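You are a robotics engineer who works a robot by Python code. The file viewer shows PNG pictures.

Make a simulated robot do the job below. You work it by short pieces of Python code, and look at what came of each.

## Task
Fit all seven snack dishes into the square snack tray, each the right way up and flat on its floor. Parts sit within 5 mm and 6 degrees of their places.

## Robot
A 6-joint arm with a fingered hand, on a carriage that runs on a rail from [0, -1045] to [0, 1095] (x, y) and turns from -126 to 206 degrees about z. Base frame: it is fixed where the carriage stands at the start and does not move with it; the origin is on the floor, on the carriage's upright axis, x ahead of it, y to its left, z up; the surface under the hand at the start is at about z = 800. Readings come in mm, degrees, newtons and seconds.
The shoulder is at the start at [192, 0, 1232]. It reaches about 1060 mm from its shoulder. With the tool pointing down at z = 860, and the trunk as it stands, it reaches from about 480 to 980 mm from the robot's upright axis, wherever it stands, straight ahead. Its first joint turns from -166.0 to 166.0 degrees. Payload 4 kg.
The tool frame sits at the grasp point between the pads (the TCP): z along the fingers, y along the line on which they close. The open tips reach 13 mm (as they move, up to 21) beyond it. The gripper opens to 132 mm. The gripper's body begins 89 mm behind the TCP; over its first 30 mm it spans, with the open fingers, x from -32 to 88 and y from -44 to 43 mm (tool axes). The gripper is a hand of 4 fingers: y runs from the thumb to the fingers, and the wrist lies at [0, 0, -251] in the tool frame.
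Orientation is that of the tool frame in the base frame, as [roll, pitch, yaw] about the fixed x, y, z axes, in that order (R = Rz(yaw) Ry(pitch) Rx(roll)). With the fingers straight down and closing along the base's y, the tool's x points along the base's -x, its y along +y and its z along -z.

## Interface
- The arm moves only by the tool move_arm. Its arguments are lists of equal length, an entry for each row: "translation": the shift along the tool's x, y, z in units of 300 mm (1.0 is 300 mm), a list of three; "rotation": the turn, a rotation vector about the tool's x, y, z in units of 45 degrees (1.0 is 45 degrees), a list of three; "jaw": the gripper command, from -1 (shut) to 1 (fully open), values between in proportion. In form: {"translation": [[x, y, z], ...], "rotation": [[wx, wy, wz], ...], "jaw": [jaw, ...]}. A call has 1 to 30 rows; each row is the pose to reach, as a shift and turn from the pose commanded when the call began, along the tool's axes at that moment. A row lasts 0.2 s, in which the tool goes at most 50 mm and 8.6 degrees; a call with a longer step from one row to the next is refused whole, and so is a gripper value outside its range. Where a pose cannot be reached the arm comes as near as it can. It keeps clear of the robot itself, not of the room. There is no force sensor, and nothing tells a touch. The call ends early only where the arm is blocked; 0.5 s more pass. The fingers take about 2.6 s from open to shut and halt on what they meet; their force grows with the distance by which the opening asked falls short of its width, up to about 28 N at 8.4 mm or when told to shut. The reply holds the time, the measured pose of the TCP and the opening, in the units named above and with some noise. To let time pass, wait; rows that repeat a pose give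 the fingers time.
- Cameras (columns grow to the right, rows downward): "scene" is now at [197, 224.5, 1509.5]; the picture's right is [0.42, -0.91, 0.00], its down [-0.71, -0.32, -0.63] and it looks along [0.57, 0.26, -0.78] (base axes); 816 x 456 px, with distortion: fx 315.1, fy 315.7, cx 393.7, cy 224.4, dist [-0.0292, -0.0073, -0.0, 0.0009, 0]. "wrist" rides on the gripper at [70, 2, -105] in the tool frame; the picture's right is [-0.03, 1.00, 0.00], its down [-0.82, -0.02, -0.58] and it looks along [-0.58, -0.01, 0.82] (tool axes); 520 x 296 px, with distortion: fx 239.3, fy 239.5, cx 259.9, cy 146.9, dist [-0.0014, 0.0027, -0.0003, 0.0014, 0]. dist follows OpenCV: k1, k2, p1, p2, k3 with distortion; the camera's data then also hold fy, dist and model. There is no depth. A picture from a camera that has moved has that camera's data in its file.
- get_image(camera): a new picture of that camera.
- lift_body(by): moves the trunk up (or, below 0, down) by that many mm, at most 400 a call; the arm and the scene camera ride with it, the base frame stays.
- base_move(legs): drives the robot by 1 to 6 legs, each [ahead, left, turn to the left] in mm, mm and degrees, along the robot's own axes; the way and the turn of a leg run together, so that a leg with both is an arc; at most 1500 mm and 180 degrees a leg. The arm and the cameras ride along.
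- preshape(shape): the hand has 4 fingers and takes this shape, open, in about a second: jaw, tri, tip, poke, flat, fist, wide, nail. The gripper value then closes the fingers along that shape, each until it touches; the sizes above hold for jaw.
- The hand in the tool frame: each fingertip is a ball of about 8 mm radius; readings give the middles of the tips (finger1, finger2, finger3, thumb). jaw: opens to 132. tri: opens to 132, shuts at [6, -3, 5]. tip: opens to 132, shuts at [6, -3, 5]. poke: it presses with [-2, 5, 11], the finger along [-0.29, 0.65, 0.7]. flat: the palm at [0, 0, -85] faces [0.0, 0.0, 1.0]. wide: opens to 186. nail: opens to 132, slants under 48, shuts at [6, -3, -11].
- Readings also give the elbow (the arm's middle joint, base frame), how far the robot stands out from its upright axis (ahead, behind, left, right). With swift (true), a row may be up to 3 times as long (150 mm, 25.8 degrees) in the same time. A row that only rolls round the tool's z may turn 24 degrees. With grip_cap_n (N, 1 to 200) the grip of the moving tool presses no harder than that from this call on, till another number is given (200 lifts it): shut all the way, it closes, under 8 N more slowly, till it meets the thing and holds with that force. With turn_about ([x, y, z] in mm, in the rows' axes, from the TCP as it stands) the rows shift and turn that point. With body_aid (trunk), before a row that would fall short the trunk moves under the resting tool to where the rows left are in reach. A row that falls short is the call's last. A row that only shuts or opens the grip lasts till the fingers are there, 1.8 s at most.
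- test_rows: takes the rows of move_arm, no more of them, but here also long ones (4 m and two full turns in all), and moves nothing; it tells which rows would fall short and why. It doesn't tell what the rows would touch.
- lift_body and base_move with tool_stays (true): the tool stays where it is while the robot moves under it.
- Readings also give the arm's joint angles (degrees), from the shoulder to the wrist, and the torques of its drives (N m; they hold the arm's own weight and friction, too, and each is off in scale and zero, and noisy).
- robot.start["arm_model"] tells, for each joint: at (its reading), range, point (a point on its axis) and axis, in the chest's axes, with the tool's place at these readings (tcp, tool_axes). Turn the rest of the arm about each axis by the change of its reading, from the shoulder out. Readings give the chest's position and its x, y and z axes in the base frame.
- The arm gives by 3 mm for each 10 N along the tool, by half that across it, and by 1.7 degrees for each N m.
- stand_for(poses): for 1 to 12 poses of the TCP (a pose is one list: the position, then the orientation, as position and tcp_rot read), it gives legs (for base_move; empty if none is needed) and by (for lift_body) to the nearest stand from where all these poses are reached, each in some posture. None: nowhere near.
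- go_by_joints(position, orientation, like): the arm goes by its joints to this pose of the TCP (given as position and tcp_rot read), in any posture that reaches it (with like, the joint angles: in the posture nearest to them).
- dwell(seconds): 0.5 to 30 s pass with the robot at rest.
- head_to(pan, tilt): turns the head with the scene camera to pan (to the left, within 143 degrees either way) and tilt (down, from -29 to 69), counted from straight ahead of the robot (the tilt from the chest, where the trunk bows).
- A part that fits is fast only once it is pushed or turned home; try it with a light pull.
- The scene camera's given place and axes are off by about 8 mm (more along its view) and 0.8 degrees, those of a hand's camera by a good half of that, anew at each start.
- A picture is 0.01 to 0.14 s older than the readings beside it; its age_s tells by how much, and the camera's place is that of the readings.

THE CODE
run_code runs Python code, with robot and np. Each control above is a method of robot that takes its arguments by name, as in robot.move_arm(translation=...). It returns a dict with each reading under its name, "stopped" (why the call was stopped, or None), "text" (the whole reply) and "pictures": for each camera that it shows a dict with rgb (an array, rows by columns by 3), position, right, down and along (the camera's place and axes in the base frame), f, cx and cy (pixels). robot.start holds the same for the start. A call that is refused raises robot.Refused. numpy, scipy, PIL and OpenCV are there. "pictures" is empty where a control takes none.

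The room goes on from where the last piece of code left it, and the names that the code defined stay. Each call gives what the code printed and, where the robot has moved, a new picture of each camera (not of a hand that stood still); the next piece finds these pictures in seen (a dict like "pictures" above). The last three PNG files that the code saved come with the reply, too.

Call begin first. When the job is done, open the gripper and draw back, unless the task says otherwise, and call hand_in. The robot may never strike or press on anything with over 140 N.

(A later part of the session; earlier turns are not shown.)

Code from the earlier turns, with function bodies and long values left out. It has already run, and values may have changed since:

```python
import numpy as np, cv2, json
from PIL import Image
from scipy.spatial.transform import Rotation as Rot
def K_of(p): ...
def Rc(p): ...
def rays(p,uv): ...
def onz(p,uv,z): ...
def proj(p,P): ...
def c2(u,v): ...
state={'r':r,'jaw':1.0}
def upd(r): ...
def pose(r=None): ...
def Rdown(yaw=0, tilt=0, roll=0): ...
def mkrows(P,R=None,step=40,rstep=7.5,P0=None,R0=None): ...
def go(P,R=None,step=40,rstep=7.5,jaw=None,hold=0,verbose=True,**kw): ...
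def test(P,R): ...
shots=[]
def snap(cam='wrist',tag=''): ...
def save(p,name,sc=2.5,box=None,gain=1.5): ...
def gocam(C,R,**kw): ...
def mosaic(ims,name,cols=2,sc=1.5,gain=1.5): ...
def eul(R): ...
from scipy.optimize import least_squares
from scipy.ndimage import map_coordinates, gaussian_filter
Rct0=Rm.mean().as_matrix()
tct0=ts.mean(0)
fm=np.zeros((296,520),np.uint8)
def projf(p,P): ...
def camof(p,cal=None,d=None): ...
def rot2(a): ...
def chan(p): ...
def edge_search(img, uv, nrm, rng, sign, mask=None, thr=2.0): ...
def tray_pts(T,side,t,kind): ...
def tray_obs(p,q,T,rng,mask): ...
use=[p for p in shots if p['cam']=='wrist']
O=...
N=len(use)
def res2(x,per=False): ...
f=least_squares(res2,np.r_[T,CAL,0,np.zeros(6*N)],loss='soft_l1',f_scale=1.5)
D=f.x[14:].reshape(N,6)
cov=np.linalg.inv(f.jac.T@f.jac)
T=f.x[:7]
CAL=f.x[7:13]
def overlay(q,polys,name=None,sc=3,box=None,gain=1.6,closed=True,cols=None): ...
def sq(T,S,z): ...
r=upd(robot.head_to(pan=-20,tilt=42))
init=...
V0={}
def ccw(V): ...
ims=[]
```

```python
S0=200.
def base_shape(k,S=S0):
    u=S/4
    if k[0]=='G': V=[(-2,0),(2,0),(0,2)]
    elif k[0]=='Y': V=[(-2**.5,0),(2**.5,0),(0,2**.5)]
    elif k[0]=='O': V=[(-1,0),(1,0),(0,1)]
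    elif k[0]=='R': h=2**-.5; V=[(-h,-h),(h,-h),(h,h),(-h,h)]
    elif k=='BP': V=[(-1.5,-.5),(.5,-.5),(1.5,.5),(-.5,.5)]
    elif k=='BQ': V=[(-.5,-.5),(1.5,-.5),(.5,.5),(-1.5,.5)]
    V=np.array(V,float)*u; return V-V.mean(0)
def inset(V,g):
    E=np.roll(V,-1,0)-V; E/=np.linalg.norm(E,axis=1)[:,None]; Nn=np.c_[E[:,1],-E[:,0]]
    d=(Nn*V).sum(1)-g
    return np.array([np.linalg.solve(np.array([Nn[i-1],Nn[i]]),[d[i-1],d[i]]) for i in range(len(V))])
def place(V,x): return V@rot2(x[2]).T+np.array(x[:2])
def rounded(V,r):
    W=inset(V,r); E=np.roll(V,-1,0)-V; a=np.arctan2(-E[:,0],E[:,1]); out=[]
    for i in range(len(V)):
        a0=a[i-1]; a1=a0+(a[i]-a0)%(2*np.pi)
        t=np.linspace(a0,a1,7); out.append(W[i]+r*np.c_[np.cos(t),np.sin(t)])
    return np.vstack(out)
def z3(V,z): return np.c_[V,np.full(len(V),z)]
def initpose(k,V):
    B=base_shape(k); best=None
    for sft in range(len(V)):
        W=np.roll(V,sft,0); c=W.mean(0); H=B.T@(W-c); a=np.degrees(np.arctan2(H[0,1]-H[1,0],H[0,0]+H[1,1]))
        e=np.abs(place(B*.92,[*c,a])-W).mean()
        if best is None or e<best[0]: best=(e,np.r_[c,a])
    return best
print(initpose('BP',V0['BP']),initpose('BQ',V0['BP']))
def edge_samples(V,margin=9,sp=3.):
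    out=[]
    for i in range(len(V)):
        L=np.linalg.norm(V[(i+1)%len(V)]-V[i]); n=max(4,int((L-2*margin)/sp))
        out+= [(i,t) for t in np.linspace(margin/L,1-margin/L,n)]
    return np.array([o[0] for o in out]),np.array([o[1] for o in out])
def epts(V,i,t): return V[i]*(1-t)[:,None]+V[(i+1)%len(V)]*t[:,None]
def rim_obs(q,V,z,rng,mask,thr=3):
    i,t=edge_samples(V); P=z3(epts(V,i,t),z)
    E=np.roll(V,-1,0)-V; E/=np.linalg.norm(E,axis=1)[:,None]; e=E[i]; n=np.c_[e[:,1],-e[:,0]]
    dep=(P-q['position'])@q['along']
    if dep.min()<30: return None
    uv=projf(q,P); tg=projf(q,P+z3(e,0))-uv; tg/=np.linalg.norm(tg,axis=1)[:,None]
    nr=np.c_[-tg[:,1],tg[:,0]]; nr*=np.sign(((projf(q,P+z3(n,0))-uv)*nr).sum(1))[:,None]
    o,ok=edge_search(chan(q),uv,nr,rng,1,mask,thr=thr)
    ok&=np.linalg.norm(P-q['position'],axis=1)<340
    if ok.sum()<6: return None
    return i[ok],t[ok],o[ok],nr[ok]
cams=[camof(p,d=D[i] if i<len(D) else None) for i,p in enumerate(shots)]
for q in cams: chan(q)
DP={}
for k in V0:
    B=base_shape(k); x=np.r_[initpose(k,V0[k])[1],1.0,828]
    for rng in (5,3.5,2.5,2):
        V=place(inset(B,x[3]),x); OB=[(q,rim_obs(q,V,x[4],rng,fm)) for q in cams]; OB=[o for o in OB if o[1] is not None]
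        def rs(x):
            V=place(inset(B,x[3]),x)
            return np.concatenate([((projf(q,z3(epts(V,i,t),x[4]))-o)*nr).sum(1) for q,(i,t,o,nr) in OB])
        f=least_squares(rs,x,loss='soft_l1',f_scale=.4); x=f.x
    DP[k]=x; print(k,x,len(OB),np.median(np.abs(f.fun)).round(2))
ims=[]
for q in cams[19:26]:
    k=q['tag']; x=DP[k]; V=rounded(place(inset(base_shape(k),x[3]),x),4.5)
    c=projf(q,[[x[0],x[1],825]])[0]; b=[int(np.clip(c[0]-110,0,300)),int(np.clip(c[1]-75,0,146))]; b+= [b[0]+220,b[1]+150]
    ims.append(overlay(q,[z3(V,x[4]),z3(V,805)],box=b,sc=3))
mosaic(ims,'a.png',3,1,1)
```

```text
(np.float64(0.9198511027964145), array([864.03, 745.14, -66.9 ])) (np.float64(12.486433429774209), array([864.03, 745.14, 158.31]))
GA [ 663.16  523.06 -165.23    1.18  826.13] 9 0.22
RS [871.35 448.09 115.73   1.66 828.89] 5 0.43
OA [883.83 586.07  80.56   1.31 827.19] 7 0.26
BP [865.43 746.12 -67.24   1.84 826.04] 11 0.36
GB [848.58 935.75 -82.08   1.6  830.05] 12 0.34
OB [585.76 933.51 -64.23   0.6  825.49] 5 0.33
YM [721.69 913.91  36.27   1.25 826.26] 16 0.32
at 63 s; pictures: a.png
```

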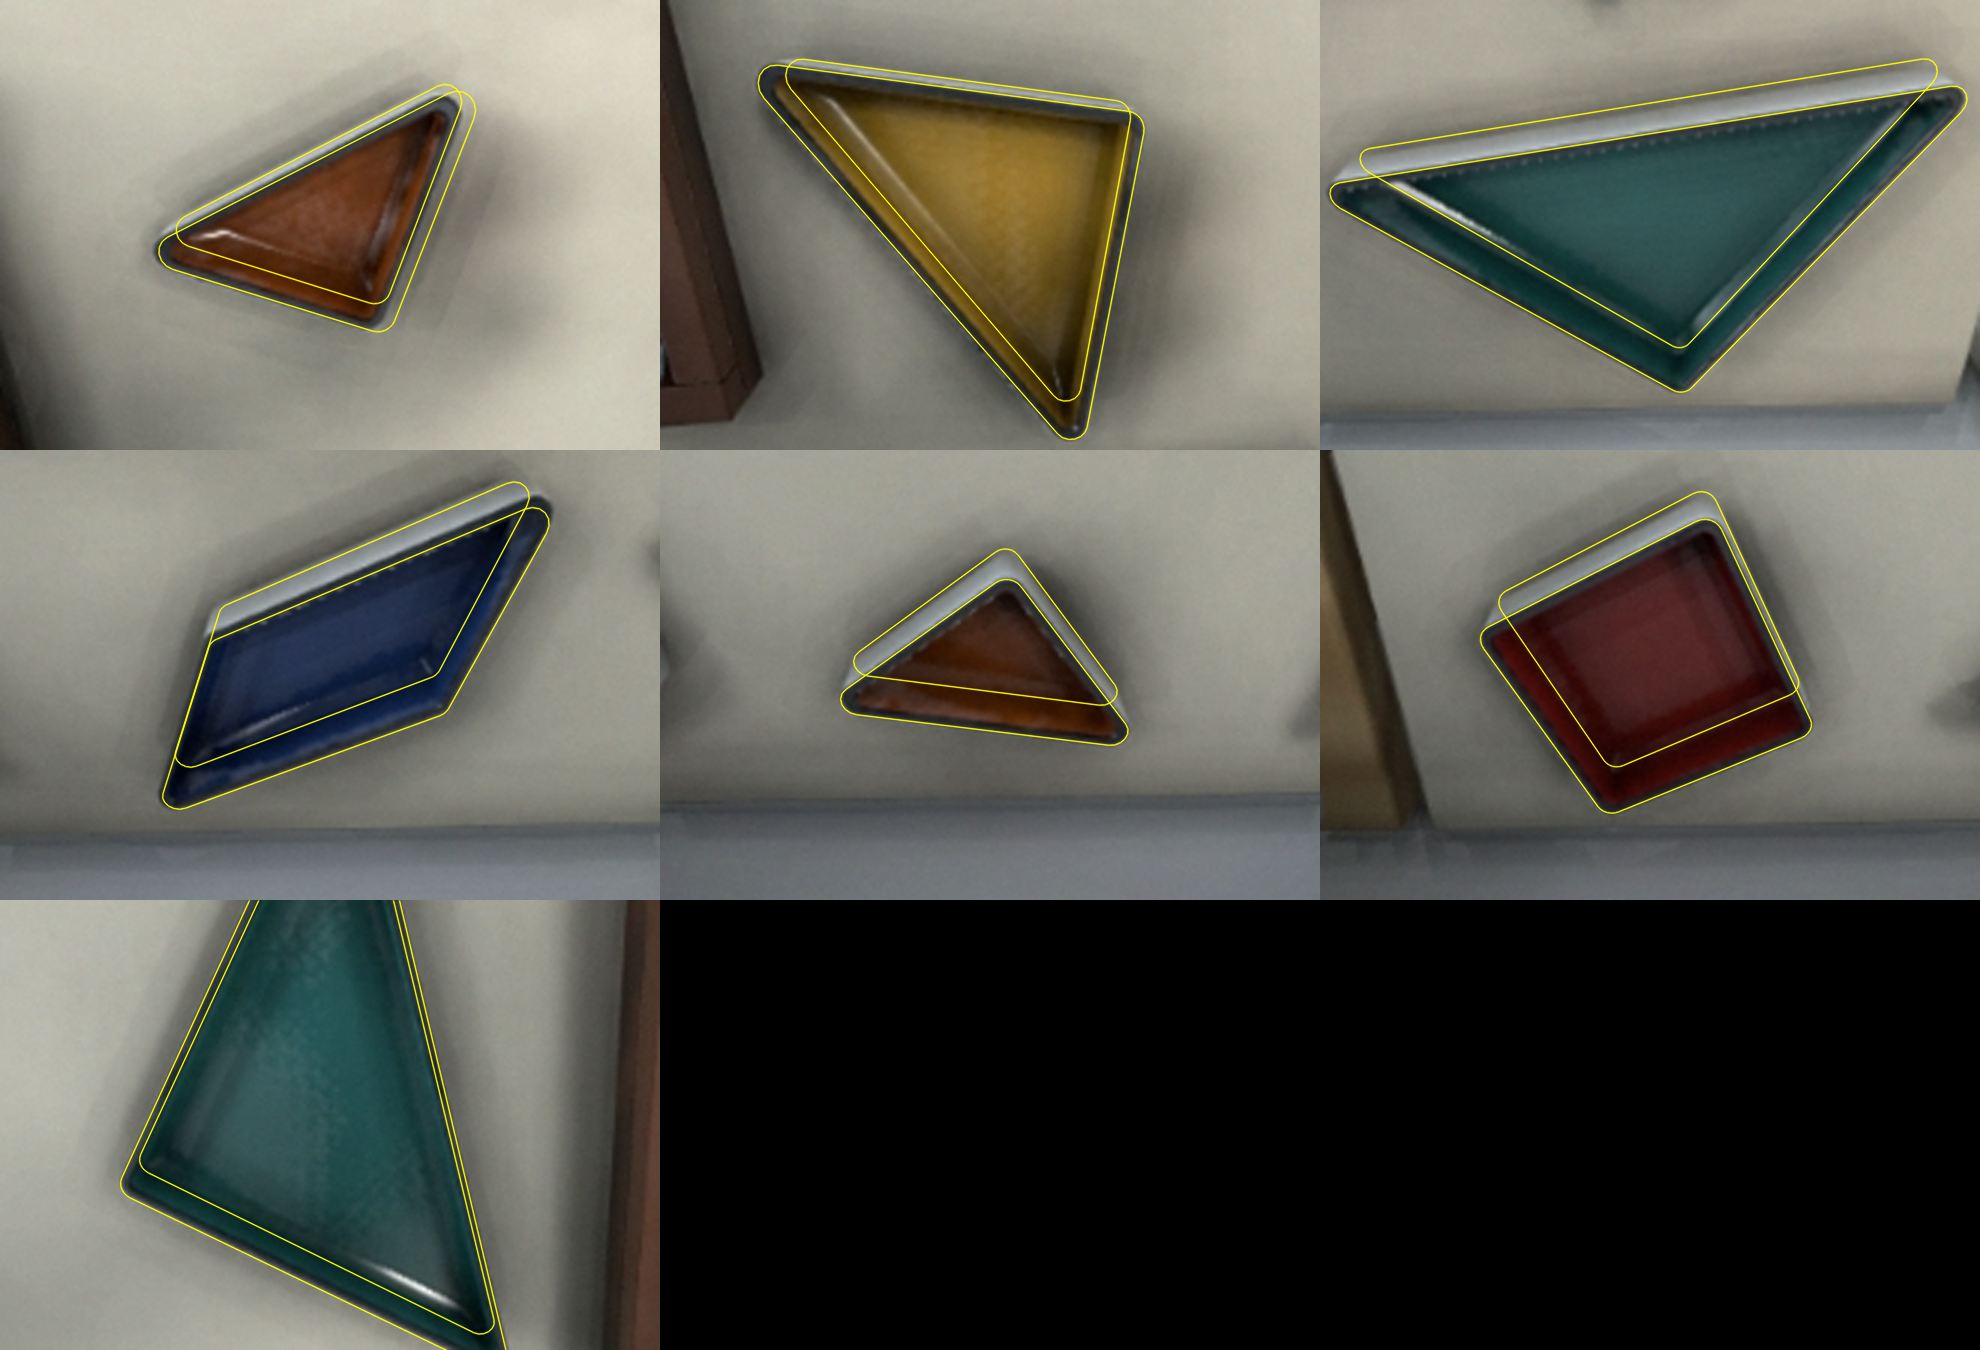

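```python
keys=list(V0)
X=np.array([initpose(k,V0[k])[1] for k in keys]); g=1.5; zr=828.
N=len(shots); Dv=np.zeros((N,6)); Dv[:len(D)]=D
from scipy.sparse import lil_matrix
for p in shots: chan(p)
for rng in (4,3,2.5,2):
    cams=[camof(p,d=d) for p,d in zip(shots,Dv)]
    OT=[tray_obs(p,q,T,2.5,fm) for p,q in zip(shots,cams)]
    OD=[[(j,rim_obs(q,place(inset(base_shape(k),g),X[j]),zr,rng,fm,thr=5)) for j,k in enumerate(keys)] for q in cams]
    OD=[[o for o in ob if o[1] is not None] for ob in OD]
    def unpack(x): return x[:7],x[7:13],x[13],x[14],x[15],x[16:37].reshape(7,3),x[37:].reshape(N,6)
    def resv(x,v,Vs):
        T_,C_,S_,g_,z_,X_,D_=unpack(x)
        q=camof(shots[v],C_,D_[v]); rr=[D_[v]/np.array([.5,.5,.5,.08,.08,.08])]
        for side,kind,t,o,nr in OT[v]:
            P,_,_=tray_pts(T_,side,t,kind); rr.append((((projf(q,P)-o)*nr).sum(1))*(0.15 if kind=='b' else 1)/0.5)
        for j,(i,t,o,nr) in OD[v]:
            rr.append(((projf(q,z3(epts(Vs[j],i,t),z_))-o)*nr).sum(1)/.7)
        return np.concatenate(rr)
    def getV(x):
        T_,C_,S_,g_,z_,X_,D_=unpack(x); return [place(inset(base_shape(k,S_),g_),X_[j]) for j,k in enumerate(keys)]
    def resall(x):
        Vs=getV(x); return np.concatenate([resv(x,v,Vs) for v in range(N)]+[x[7:10]/5,x[10:13]/.5])
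    x=np.r_[T,CAL,200,g,zr,X.ravel(),Dv.ravel()]
    lens=[len(resv(x,v,getV(x))) for v in range(N)]; off=np.r_[0,np.cumsum(lens)]
    def jac(x):
        r0=resall(x); J=np.zeros((len(r0),len(x))); h=1e-4
        for i in range(37):
            y=x.copy(); y[i]+=h; J[:,i]=(resall(y)-r0)/h
        for c in range(6):
            y=x.copy(); y[37+c::6]+=h; dr=(resall(y)-r0)/h
            for v in range(N): J[off[v]:off[v+1],37+6*v+c]=dr[off[v]:off[v+1]]
        return J
    for it in range(5):
        r0=resall(x); w=1/(1+(r0/1.0)**2)
        for v in range(N): w[off[v]:off[v]+6]=1
        J=jac(x); H=J.T@(J*w[:,None]); x=x-np.linalg.solve(H+1e-6*np.eye(len(x)),J.T@(w*r0))
    T,CAL,Sfit,g,zr,X,Dv=unpack(x); print(T,CAL,Sfit,g,zr,np.median(np.abs(r0)))
print(np.sqrt(np.diag(np.linalg.inv(H)))[:16])
for k,xx in zip(keys,X): print(k,xx); DP[k]=xx.copy()
print(Dv[19:])
cams=[camof(p,d=d) for p,d in zip(shots,Dv)]
ims=[]
for q in cams[19:25]:
    k=q['tag']; x_=DP[k]; V=rounded(place(inset(base_shape(k,Sfit),g),x_),4.5)
    c=projf(q,[[x_[0],x_[1],825]])[0]; b=[int(np.clip(c[0]-110,0,300)),int(np.clip(c[1]-75,0,146))]; b+= [b[0]+220,b[1]+150]
    ims.append(overlay(q,[z3(V,zr),z3(V,804)],box=b,sc=3))
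mosaic(ims,'a.png',3,1,1)
```

```text
[666.79 721.94   4.16 226.77 203.14 828.98 804.31] [-4.56  1.36  4.22  0.65  0.21 -0.2 ] 201.33812200955927 1.6573952928937223 825.8744057726424 0.200858585006592
[666.84 722.01   4.16 226.53 202.93 829.1  804.55] [-4.7   0.93  4.29  0.66  0.26 -0.2 ] 200.57269277273858 1.3662806414350044 824.9794820311894 0.19808438239895912
[666.88 721.97   4.15 226.47 202.88 829.11 804.36] [-4.74  0.77  4.32  0.66  0.29 -0.18] 200.49465156881985 1.34428413998203 824.8861736354086 0.1860026179150851
[666.87 721.97   4.15 226.45 202.86 829.11 804.27] [-4.74  0.76  4.35  0.66  0.29 -0.18] 200.4419871520799 1.3324360033090212 824.8654522500974 0.18255323754414562
[0.15 0.15 0.05 0.22 0.21 0.6  0.95 0.2  0.18 0.56 0.03 0.03 0.04 0.51 0.08 0.58]
GA [ 664.14  523.62 -165.03]
RS [873.53 446.79 115.76]
OA [884.44 586.39  80.63]
BP [865.76 745.91 -66.87]
GB [851.   936.17 -82.07]
OB [585.93 931.55 -64.04]
YM [721.79 913.76  36.22]
[[ 0.06  0.5  -0.    0.03  0.05  0.03]
 [ 0.15  0.15 -0.27 -0.04  0.19  0.01]
 [ 0.65  0.62 -1.57  0.13  0.06  0.  ]
 [ 0.06  0.35  0.89  0.03 -0.04 -0.08]
 [-0.44  0.14 -0.32 -0.03  0.03  0.05]
 [-0.16 -1.03  0.19 -0.09  0.01 -0.05]
 [ 0.49  0.38  1.01  0.01 -0.06 -0.01]]
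at 63 s; pictures: a.png
```

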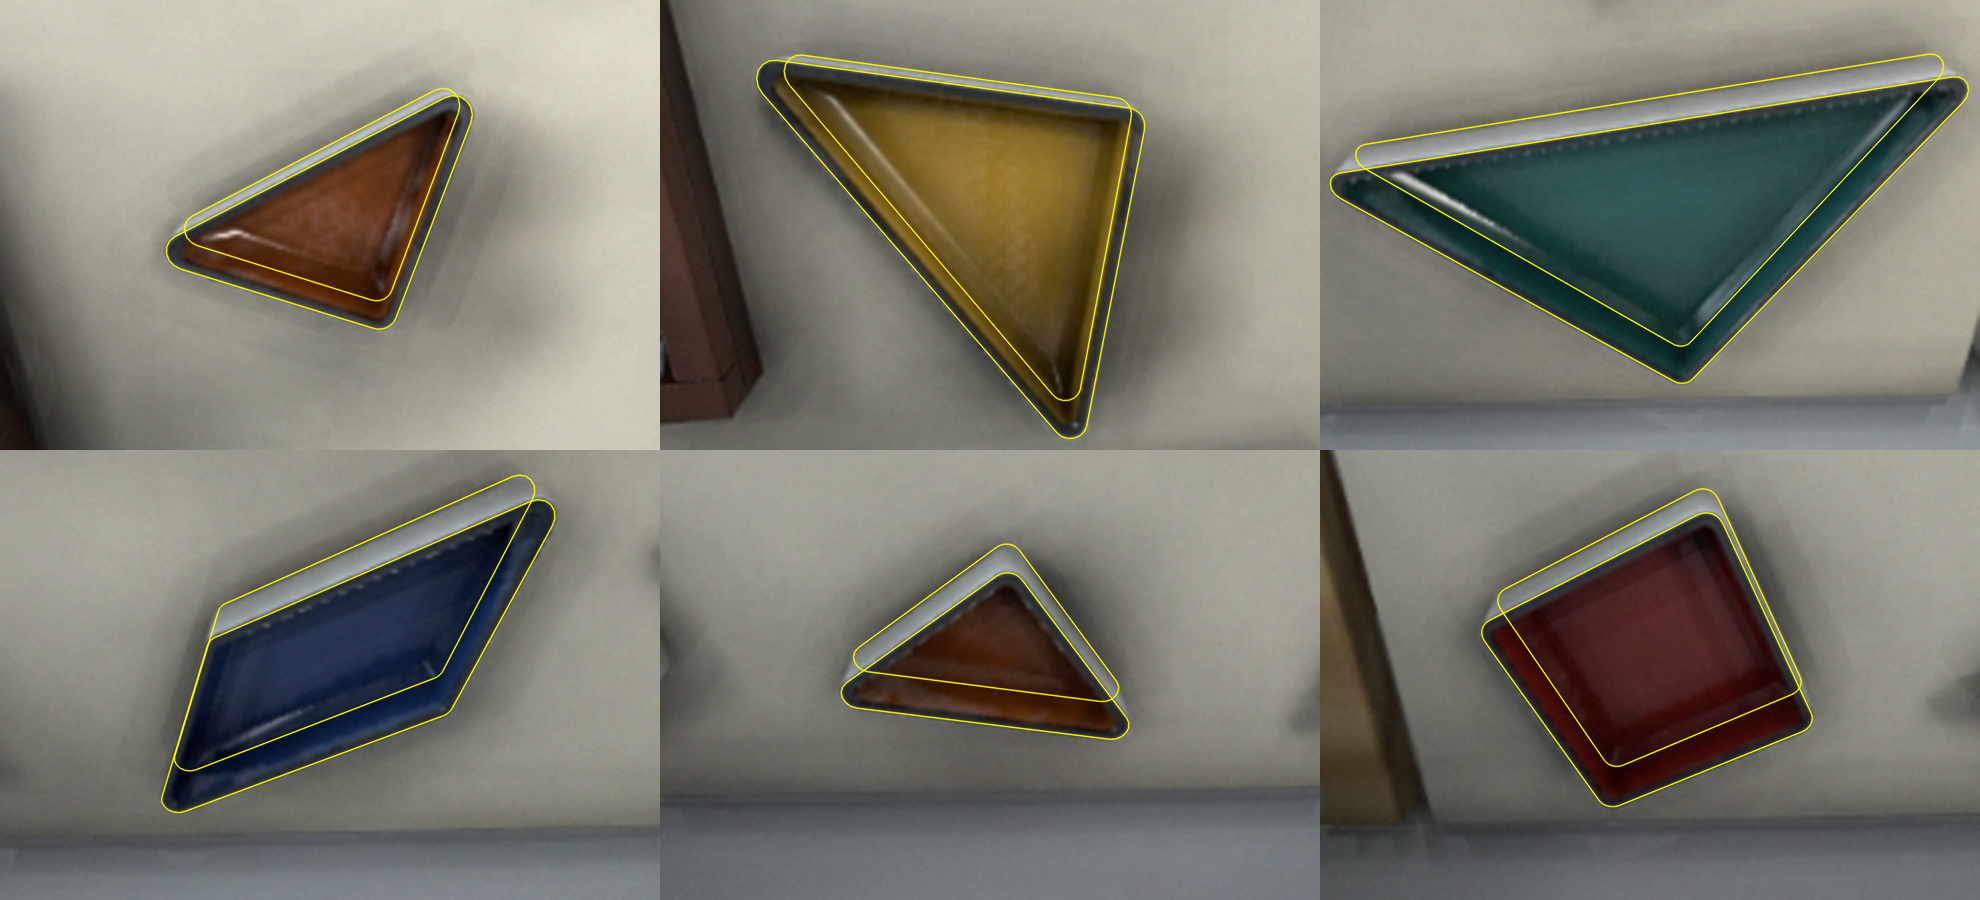

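```python
go([620,800,1000],Rdown(-75,0))
def setjaw(j,n=1,**kw):
    state['jaw']=j
    r=upd(robot.move_arm(translation=[[0,0,0]]*n,rotation=[[0,0,0]]*n,jaw=[j]*n,**kw))
    print('jaw',j,'w',r['width'],r['fingertips'],r['stopped'] or ''); return r
def j_of(w): return w/66.-1
ims=[];sc=[]
for shp in ('jaw','tip','nail'):
    upd(robot.preshape(shape=shp))
    for w in (30,0):
        setjaw(j_of(w),3); ims.append(snap()['rgb']); p=snap('scene'); 
        c=projf(p,pose()[0])[0].astype(int); sc.append(p['rgb'][max(0,c[1]-110):c[1]+30,c[0]-70:c[0]+70])
mosaic(ims,'a.png',2,1.6); mosaic(sc,'b.png',3,4)
```

```text
at [620.5 799.9 997.4] err [ 0.5 -0.1 -2.6] rot err 0.37 w 131.8 t 65.3
jaw -0.5454545454545454 w 30.1 [[19.0, 22.8, 5.6], [-18.0, 23.4, 5.3], [-18.1, -23.0, 4.9], [17.5, -23.3, 5.5]] 
jaw -1.0 w 0.0 [[18.3, 5.7, 4.9], [-17.8, 4.3, 3.1], [-17.7, -5.0, 4.7], [18.0, -2.6, 5.2]] 
jaw -0.5454545454545454 w 28.5 [[17.0, 21.4, 5.0], [-17.9, 23.9, 4.6], [-18.4, -23.5, 4.8], [17.7, -23.4, 5.1]] 
jaw -1.0 w 0.0 [[18.0, 4.4, 4.5], [-18.5, 5.3, 4.2], [-17.9, -5.2, 5.1], [17.4, -3.5, 3.8]] 
jaw -0.5454545454545454 w 30.4 [[17.8, 23.1, -11.4], [-17.9, 22.7, -12.1], [-17.5, -23.2, -10.4], [18.4, -23.2, -11.5]] 
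jaw -1.0 w 0.4 [[18.0, 4.8, -11.0], [-18.4, 5.5, -10.9], [-17.7, -4.8, -10.8], [18.3, -6.1, -11.2]]
at 82 s; pictures: scene, wrist, a.png, b.png
```

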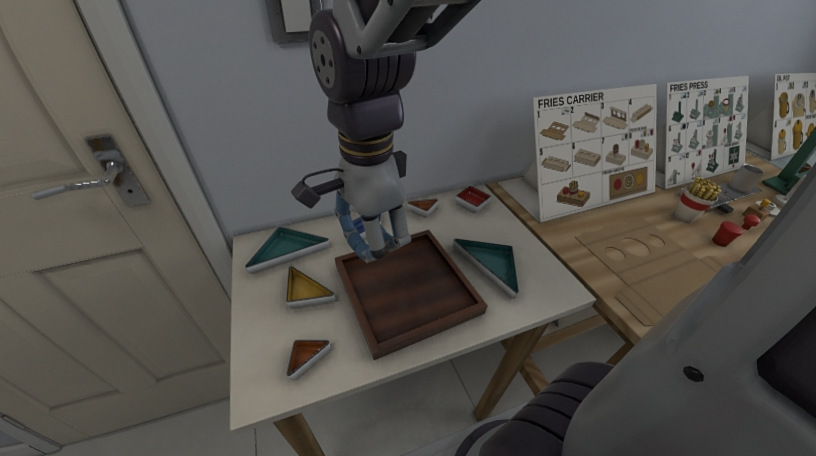

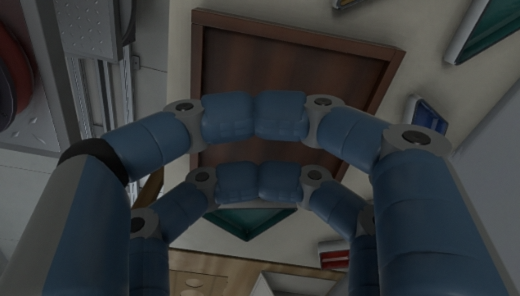

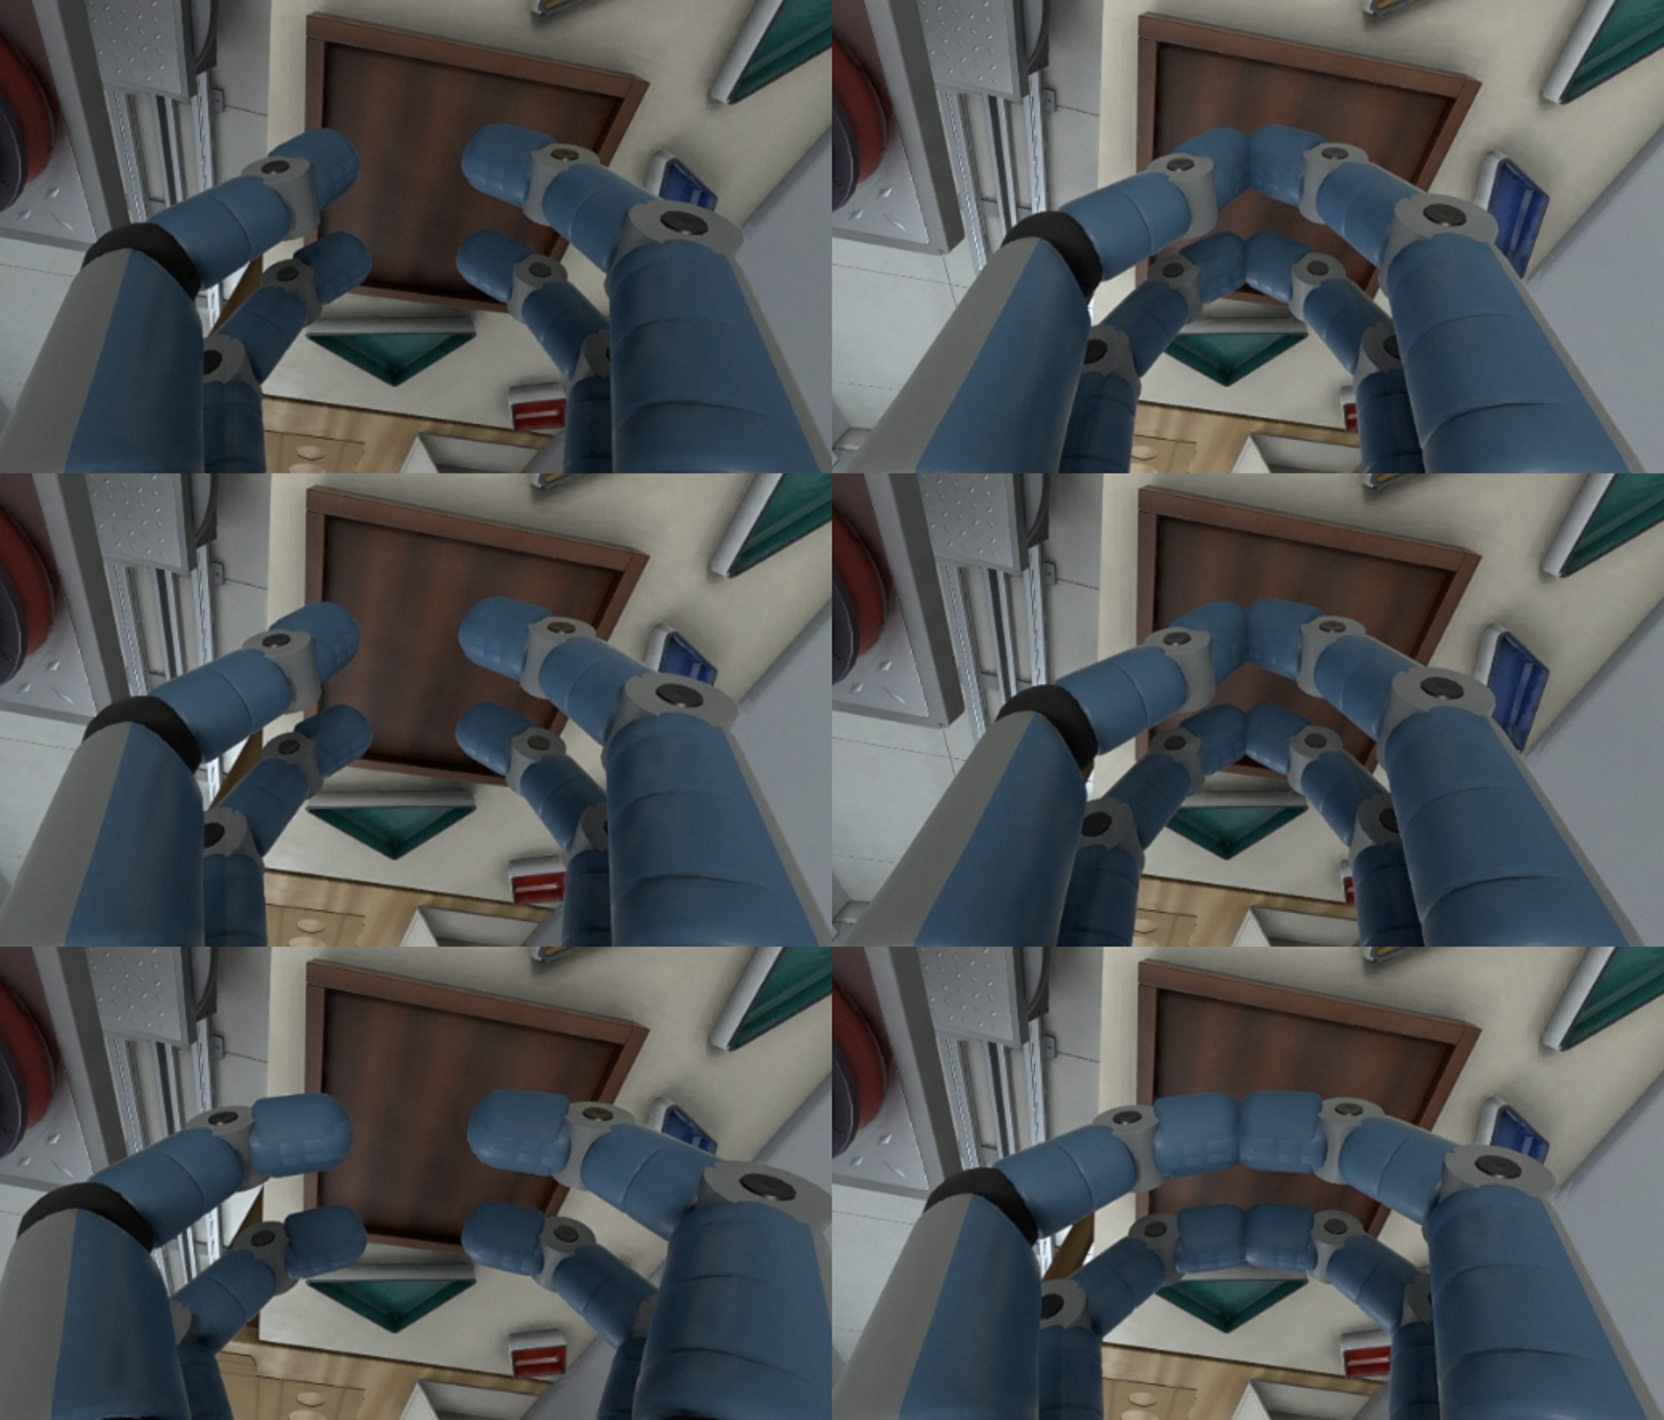

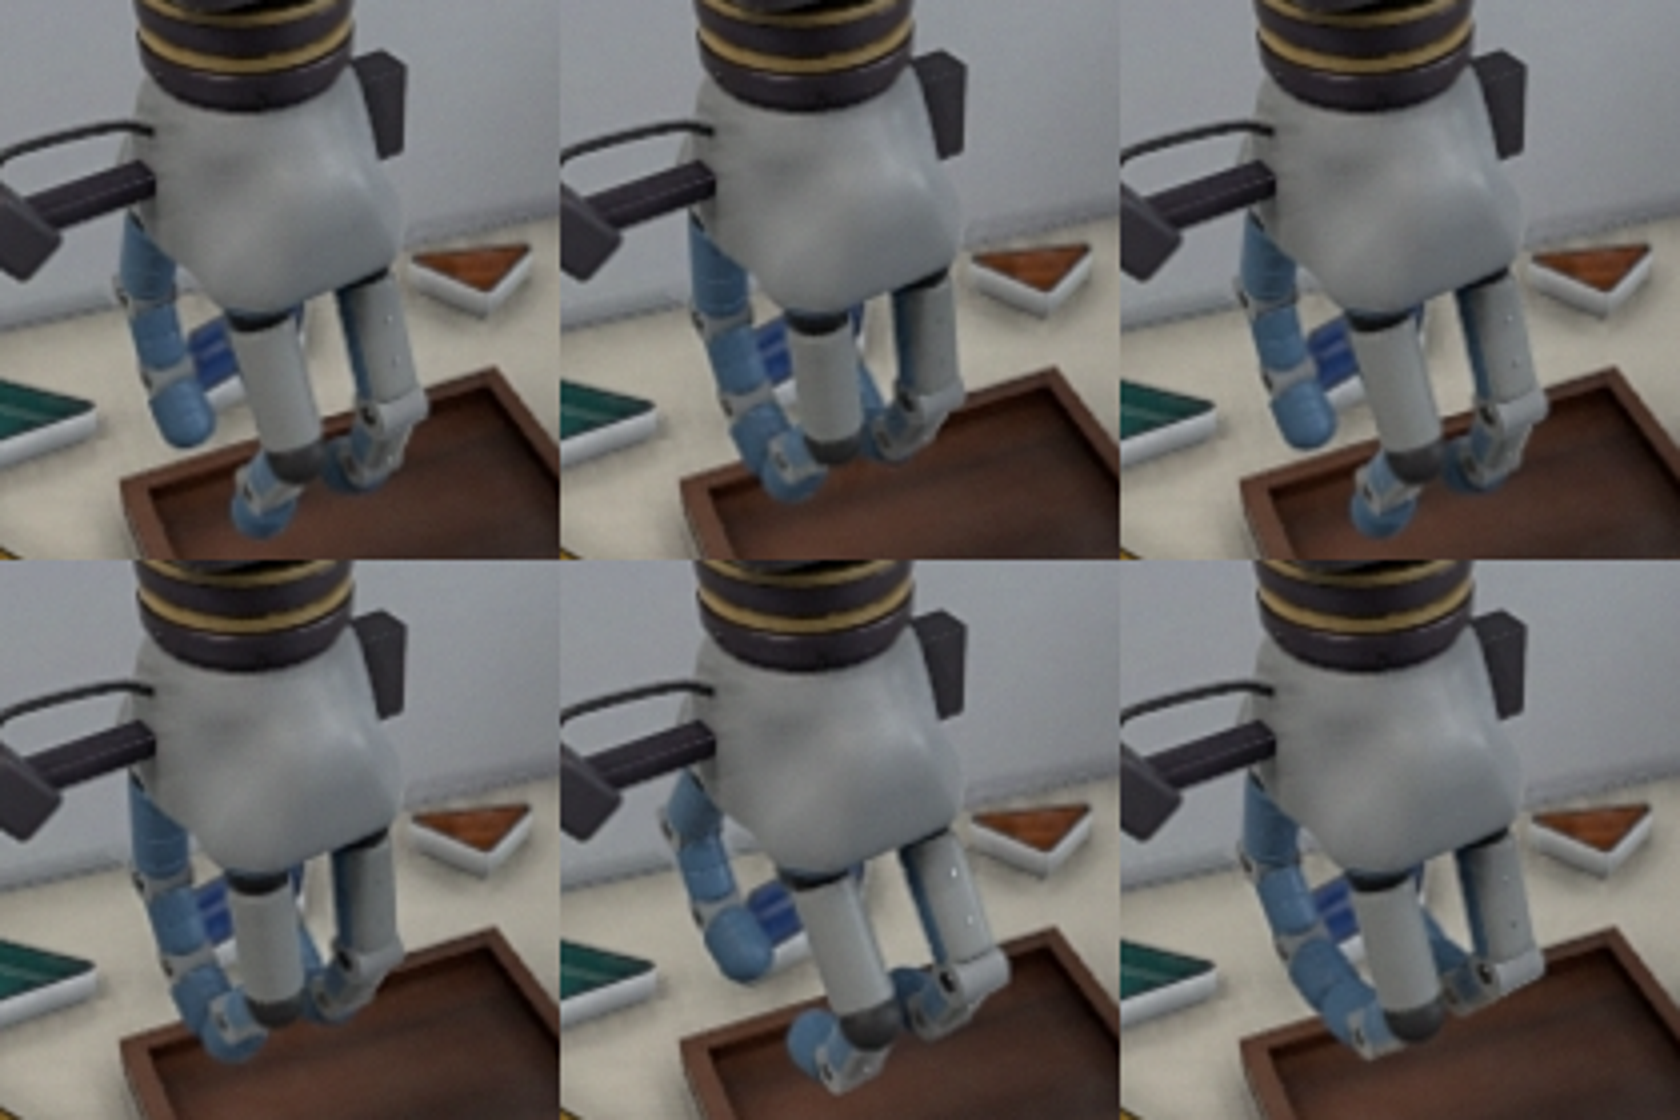

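```python
upd(robot.preshape(shape='jaw')); state['jaw']=1
import matplotlib
matplotlib.use('Agg')
import matplotlib.pyplot as plt
fig,ax=plt.subplots(1,2,figsize=(14,6))
zs=np.arange(795,840,.25)
for v in (13,14,15,16,17,18):
    q=cams[v]
    for side in range(4):
        P,n,e=tray_pts(T,side,np.linspace(-.6,.6,60),'i')
        dist=(q['position'][:2]-P[0,:2])@n
        if dist<-180:
            prof=[]
            for z in zs:
                P[:,2]=z; uv=projf(q,P); ok=(uv[:,0]>150)&(uv[:,0]<370)&(uv[:,1]<290)
                prof.append(map_coordinates(q['rgb'].mean(-1),[uv[ok,1],uv[ok,0]],order=1).mean())
            ax[0].plot(zs,prof,label=f'{v},{side}')
ax[0].legend(); ax[0].grid(); ax[0].set_ylim(0,60)
xs=np.arange(915,975,.25)
for v in (21,22,23,24):
    q=cams[v]; y0=q['position'][1]
    prof=[map_coordinates(q['rgb'][...,2].astype(float)-q['rgb'][...,0],projf(q,np.c_[np.full(40,x),np.linspace(y0-30,y0+30,40),np.full(40,804)]).T[::-1],order=1).mean() for x in xs]
    ax[1].plot(xs,prof)
ax[1].grid(); plt.savefig('a.png'); plt.close()
q=cams[9]; print(onz(q,[[483,10],[483,70]],804))
save(shots[3],'b.png',4,box=[100,150,400,250])
```

```text
Traceback (most recent call last):
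  File "code20", line 3, in <module>
    import matplotlib
ModuleNotFoundError: No module named 'matplotlib'
at 84 s; pictures: scene, wrist
```

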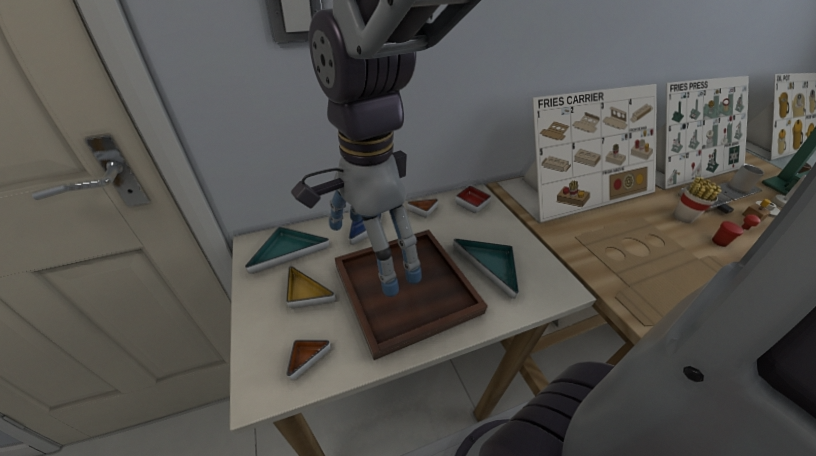

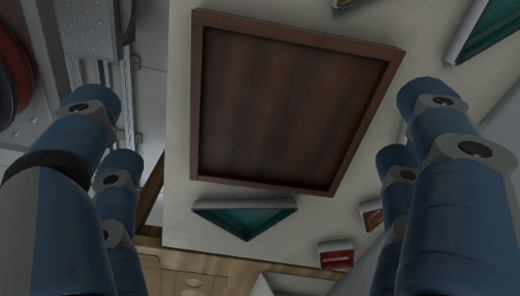

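```python
zs=np.arange(800,835,1.)
print(zs.astype(int)-800)
for v in (13,14,15,16,17,18):
    q=cams[v]
    for side in range(4):
        P,n,e=tray_pts(T,side,np.linspace(-.6,.6,60),'i')
        dist=(q['position'][:2]-P[0,:2])@n
        if dist<-180:
            prof=[]
            for z in zs:
                P[:,2]=z; uv=projf(q,P); ok=(uv[:,0]>150)&(uv[:,0]<370)&(uv[:,1]<290)
                prof.append(map_coordinates(q['rgb'].mean(-1),[uv[ok,1],uv[ok,0]],order=1).mean())
            print(np.round(prof).astype(int),v,side)
xs=np.arange(915,975,2.)
print(xs.astype(int)-900)
for v in (21,22,23,24):
    q=cams[v]; y0=q['position'][1]
    prof=[map_coordinates(q['rgb'][...,2].astype(float)-q['rgb'][...,0],projf(q,np.c_[np.full(40,x),np.linspace(y0-30,y0+30,40),np.full(40,804)]).T[::-1],order=1).mean() for x in xs]
    print(np.round(prof).astype(int))
q=cams[9]; print(onz(q,[[483,10],[483,70]],804))
save(shots[9],'b.png',6,box=[420,0,520,130],gain=2)
save(shots[17],'a.png',6,box=[150,170,380,250],gain=4)
```

```text
[ 0  1  2  3  4  5  6  7  8  9 10 11 12 13 14 15 16 17 18 19 20 21 22 23 24 25 26 27 28 29 30 31 32 33 34]
[30 29 29 28 27 27 26 26 25 24 23 22 21 20 18 17 15 12  8  5  3  3  3  3  3  4  4  5  9 19 32 39 40 39 38] 13 2
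[36 35 34 34 33 32 32 31 30 29 28 26 24 22 20 17 15 12  8  4  3  3  4  4  4  5  5  5 10 23 37 46 47 46 45] 14 2
[44 44 43 43 42 41 40 38 37 35 33 31 28 25 23 20 18 16 11  7  6  6  7  7  7  8  8 10 16 32 51 63 67 68 68] 14 3
[30 29 28 28 27 26 25 24 23 22 21 20 19 18 17 15 14 12  9  6  5  5  5  6  6  7  7  8 13 25 41 50 53 54 54] 15 3
[29 29 29 29 28 28 27 27 26 26 25 25 24 23 22 21 20 18 15 12 11 11 12 12 13 13 13 14 19 27 35 37 36 36 35] 16 0
[26 25 24 24 23 22 21 20 19 18 17 16 14 13 12 10  9  8  6  4  3  4  4  4  5  5  6  6  8 16 27 34 37 37 37] 16 3
[29 29 29 29 29 28 28 28 27 27 26 25 25 24 23 22 21 19 16 12 10 11 11 12 12 12 13 13 17 24 33 36 36 36 35] 17 0
[35 35 34 33 33 32 32 31 30 29 28 26 24 21 18 15 13 12 10  8  7  7  8  8  8  9  9 10 14 23 32 37 38 39 39] 18 1
[15 17 19 21 23 25 27 29 31 33 35 37 39 41 43 45 47 49 51 53 55 57 59 61 63 65 67 69 71 73]
[ 7  5  3  1 -1 -3 -5 -7 -8 -9 -9 -8 -5  0  4  5  5  5  5  5  5  5  6  6  6  6  7  6  6  6]
[-3 -4 -4 -5 -5 -5 -5 -5 -5 -5 -5 -5 -3  2  5  5  6  6  6  7  7  7  7  8  8  8  8  8  8  8]
[-7 -4 -4 -5 -5 -5 -5 -5 -5 -5 -5 -5 -3  0  3  4  3  3  4  4  4  4  4  4  4  4  4  4  4  5]
[-19 -17 -15 -14 -12 -11  -9  -7  -5  -4  -4  -4  -3   0   2   3   3   3   3   3   3   3   3   3   4   4   4   4   4   5]
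[[937.89 882.24 804.  ]
 [942.14 812.82 804.  ]]
at 84 s; pictures: b.png, a.png
```

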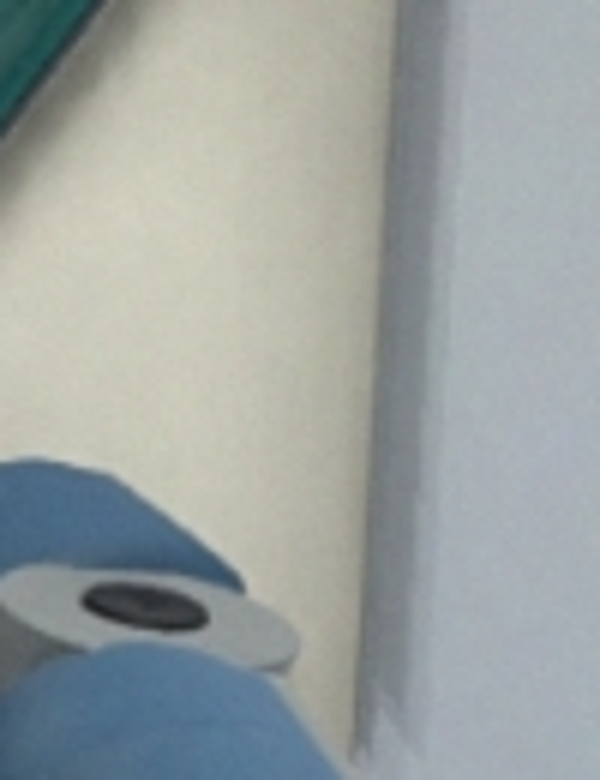

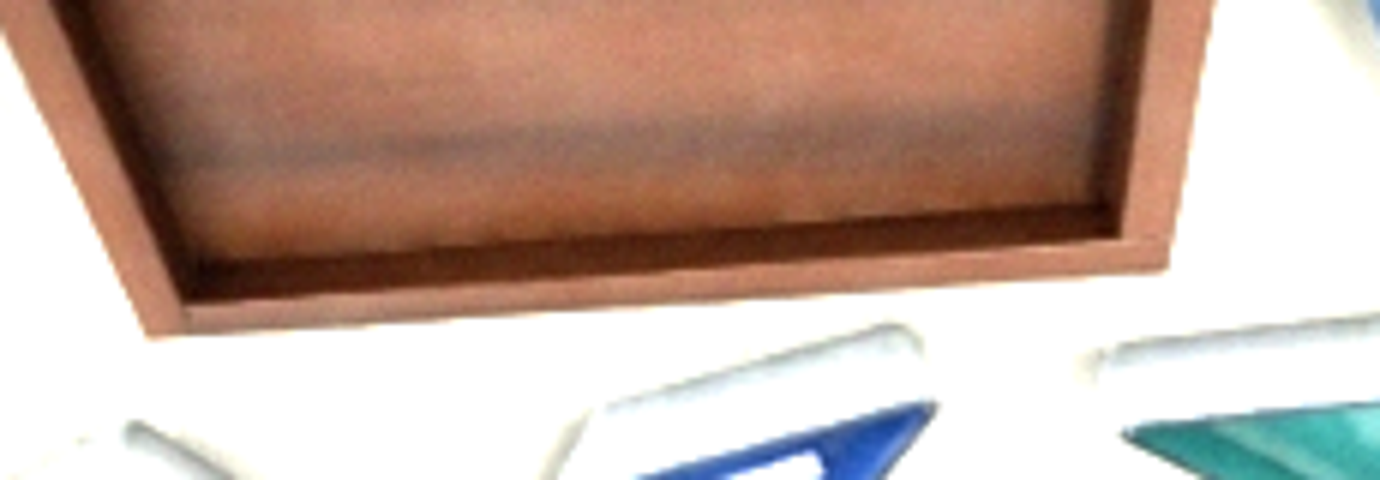

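```python
def cpose(p=None):
    if p is None: p=robot.get_image(camera='wrist')['pictures']['wrist']
    u,_,vt=np.linalg.svd(Rc(p)); Rt=u@vt@Rct0.T
    return np.array(p['position'],float)-Rt@tct0,Rt
def mv(P,R=None,step=40,rstep=7.5,jaw=None,hold=0,fix=0,tol=.5,verbose=True,**kw):
    if jaw is not None: state['jaw']=jaw
    P=np.array(P,float)
    P0,R0=cpose()
    if R is None: R=R0
    for it in range(fix+1):
        while True:
            d,rv,n=mkrows(P,R,step,rstep,P0,R0)
            m=min(n,30-hold)
            fr=[(i+1)/n for i in range(m)]; fr+= [fr[-1]]*hold
            r=upd(robot.move_arm(translation=[list(d*f/300) for f in fr],rotation=[list(rv*f/45) for f in fr],jaw=[state['jaw']]*len(fr),**kw))
            P0,R0=cpose()
            if r['stopped'] or 'out of reach' in r['text']:
                print('STOPPED',r['stopped'],r['text']); raise RuntimeError('move fell short')
            if m==n: break
        ea=np.degrees(Rot.from_matrix(R.T@R0).magnitude())
        if np.linalg.norm(P0-P)<tol and ea<.25: break
    if verbose: print('at',P0,'err',P0-P,'rot %.2f'%ea,'read-cam',pose()[0]-P0,'w',r['width'],'t',r['clock'])
    return r
def rel(dw,rvw=(0,0,0),step=5,jaw=None,hold=0,verbose=True,**kw):
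    # shift (base axes) from the commanded pose
    if jaw is not None: state['jaw']=jaw
    P0,R0=cpose(); d=R0.T@np.array(dw,float); rv=R0.T@np.array(rvw,float)
    n=int(max(1,np.ceil(np.linalg.norm(d)/step),np.ceil(np.linalg.norm(rv)/3)))
    fr=[(i+1)/n for i in range(n)]+[1]*hold
    r=upd(robot.move_arm(translation=[list(d*f/300) for f in fr],rotation=[list(rv*f/45) for f in fr],jaw=[state['jaw']]*len(fr),**kw))
    if r['stopped'] or 'out of reach' in r['text']:
        print('STOPPED',r['stopped'],r['text']); raise RuntimeError('move fell short')
    P1,R1=cpose()
    if verbose: print('at',P1,'moved',P1-P0,'w',r['width'],'tipz',[t[2] for t in r['fingertips']],'tq',r['joint torques'])
    return P1
mv([640,600,940],Rdown(-20,0),jaw=j_of(12))
mv([600,440,880],Rdown(-20,0),hold=3)
mv([600,440,826],Rdown(-20,0),step=15,fix=1)
z0=cpose()[0][2]
for i in range(1,13):
    P1=rel([0,0,-1],hold=1)
    if P1[2]-(z0-i)>1.3: break
rel([0,0,30],step=10)
```

```text
at [641.23 599.21 941.09] err [ 1.23 -0.79  1.09] rot 0.26 read-cam [ 0.77 -1.21 -1.39] w 19.8 t 85.7
at [599.09 437.22 878.76] err [-0.91 -2.78 -1.24] rot 0.40 read-cam [0.01 1.08 0.14] w 12.2 t 87.6
at [600.06 439.59 827.16] err [ 0.06 -0.41  1.16] rot 0.51 read-cam [ 1.04 -0.89 -0.96] w 12.2 t 89.6
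at [598.16 440.54 825.75] moved [-1.9   0.95 -1.41] w 12.2 tipz [4.7, 5.3, 5.1, 5.0] tq [0.28, -16.2, 0.28, -4.94, -0.18, 0.11, 0.04]
at [599.45 438.19 823.44] moved [ 1.29 -2.35 -2.31] w 12.2 tipz [4.7, 5.3, 5.1, 5.0] tq [-0.04, -17.57, 0.2, -5.58, -0.17, 0.15, 0.03]
at [598.86 438.81 823.48] moved [-0.58  0.63  0.04] w 12.2 tipz [4.7, 5.3, 5.1, 5.0] tq [0.07, -16.65, 0.05, -5.34, -0.14, 0.09, 0.08]
at [598.47 439.84 820.44] moved [-0.39  1.03 -3.04] w 12.2 tipz [4.7, 5.3, 5.1, 5.0] tq [0.22, -17.03, 0.07, -4.69, -0.11, 0.1, 0.05]
at [598.75 440.1  820.01] moved [ 0.28  0.26 -0.43] w 12.2 tipz [4.7, 5.3, 5.1, 5.0] tq [0.56, -17.26, 0.21, -5.23, -0.08, 0.08, 0.0]
at [598.78 439.03 821.24] moved [ 0.03 -1.07  1.22] w 12.2 tipz [4.7, 5.3, 5.1, 5.0] tq [0.51, -16.97, 0.25, -5.01, -0.14, 0.18, 0.0]
at [600.43 440.37 819.94] moved [ 1.66  1.34 -1.3 ] w 12.2 tipz [4.7, 5.3, 5.1, 5.0] tq [0.45, -17.55, -0.01, -5.17, -0.13, 0.14, -0.02]
at [599.53 439.83 818.58] moved [-0.9  -0.54 -1.35] w 12.2 tipz [4.7, 5.3, 5.1, 5.0] tq [0.09, -17.43, 0.21, -5.42, -0.13, 0.17, 0.03]
at [598.93 438.11 816.84] moved [-0.6  -1.72 -1.74] w 12.2 tipz [4.7, 5.3, 5.1, 5.0] tq [0.32, -17.55, 0.37, -5.21, -0.13, 0.14, 0.05]
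at [600.53 439.55 816.22] moved [ 1.6   1.45 -0.62] w 12.2 tipz [4.7, 5.3, 5.1, 5.0] tq [0.04, -17.54, 0.2, -4.95, -0.18, 0.17, 0.02]
at [599.85 439.44 816.15] moved [-0.67 -0.12 -0.08] w 12.2 tipz [4.7, 5.3, 5.1, 5.0] tq [0.36, -17.64, 0.18, -4.74, -0.15, 0.22, 0.08]
at [600.1  439.38 814.96] moved [ 0.25 -0.05 -1.18] w 12.3 tipz [4.7, 5.3, 5.1, 5.0] tq [0.49, -17.02, 0.29, -4.8, -0.16, 0.1, 0.02]
at [598.62 437.84 845.31] moved [-1.49 -1.55 30.35] w 12.3 tipz [4.7, 5.3, 5.1, 5.0] tq [-0.02, -15.97, 0.25, -5.72, -0.1, 0.24, 0.08]
at 97 s; pictures: scene, wrist
```

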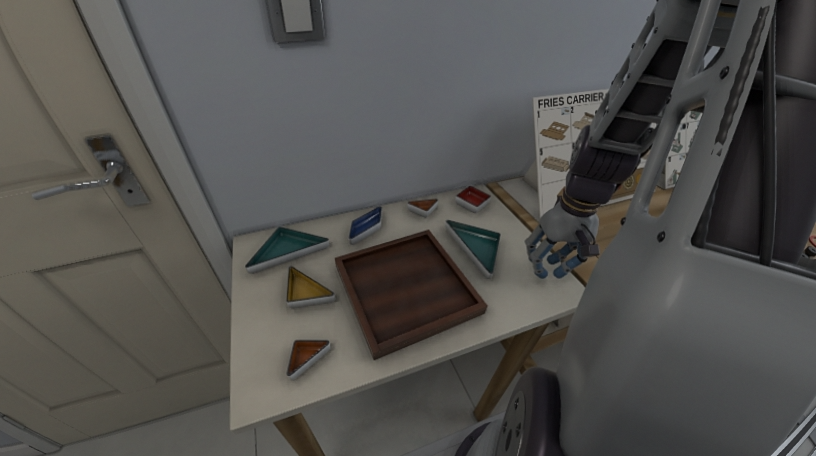

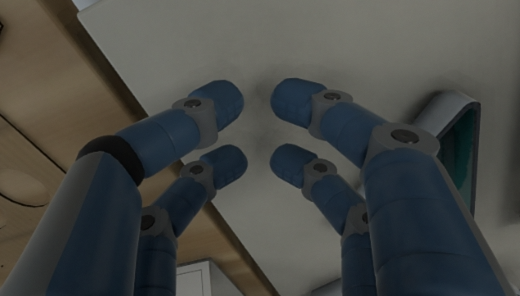

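```python
print(state['r']['text'])
ps=snap('scene'); pw=snap()
print(onz(ps,[(447,222),(500,232),(492,275)],825))
print(onz(shots[27],[(455,238),(515,247),(517,295)],825), shots[27]['cam'])
print(onz(camof(pw),[(478,103)],825))
rel([0,0,100],step=25)
ps2=snap('scene'); pw2=snap()
save(ps,'a.png',4,box=[380,170,660,340])
```

```text
clock: 96.6
position: [599.9, 438.5, 843.5]
tcp_rot: [-179.7, 0.2, 159.8]
width: 12.3
shape: jaw
fingertips: [[18.3, 14.4, 4.7], [-18.4, 13.1, 5.3], [-18.6, -13.9, 5.1], [17.8, -14.1, 5.0]]
joint angles: [43.7, 22.6, 0.0, 129.5, -0.4, 27.6, -113.1]
joint torques: [-0.02, -15.97, 0.25, -5.72, -0.1, 0.24, 0.08]
elbow: [445.6, 586.8, 1407.7]
joints allow a turn about the tool's z of: [280.0, -60.0]
trunk travel left (down, up): [-346.0, 282.0]
robot x, y, heading: [0.3, 725.2, 0.0]
stands out: [662.0, 300.0, 601.0, 2000.0]
chest position: [301.4, 724.9, 1031.9]
chest axes: [[1.0, -0.0006, 0.0], [0.0006, 1.0, 0.0], [0.0, 0.0, 1.0]]
head pan, tilt: [-20.0, 41.9]
[[803.64 569.62 825.  ]
 [730.27 470.26 825.  ]
 [628.21 558.41 825.  ]]
[[748.55 577.74 825.  ]
 [677.84 466.86 825.  ]
 [569.97 540.56 825.  ]] scene
[[631.94 552.58 825.  ]]
at [598.5  437.83 943.71] moved [-0.12 -0.   98.4 ] w 12.3 tipz [4.7, 5.3, 5.1, 5.0] tq [0.52, -13.18, 0.13, -7.78, -0.11, 0.29, 0.01]
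at 98 s; pictures: scene, wrist, a.png
```

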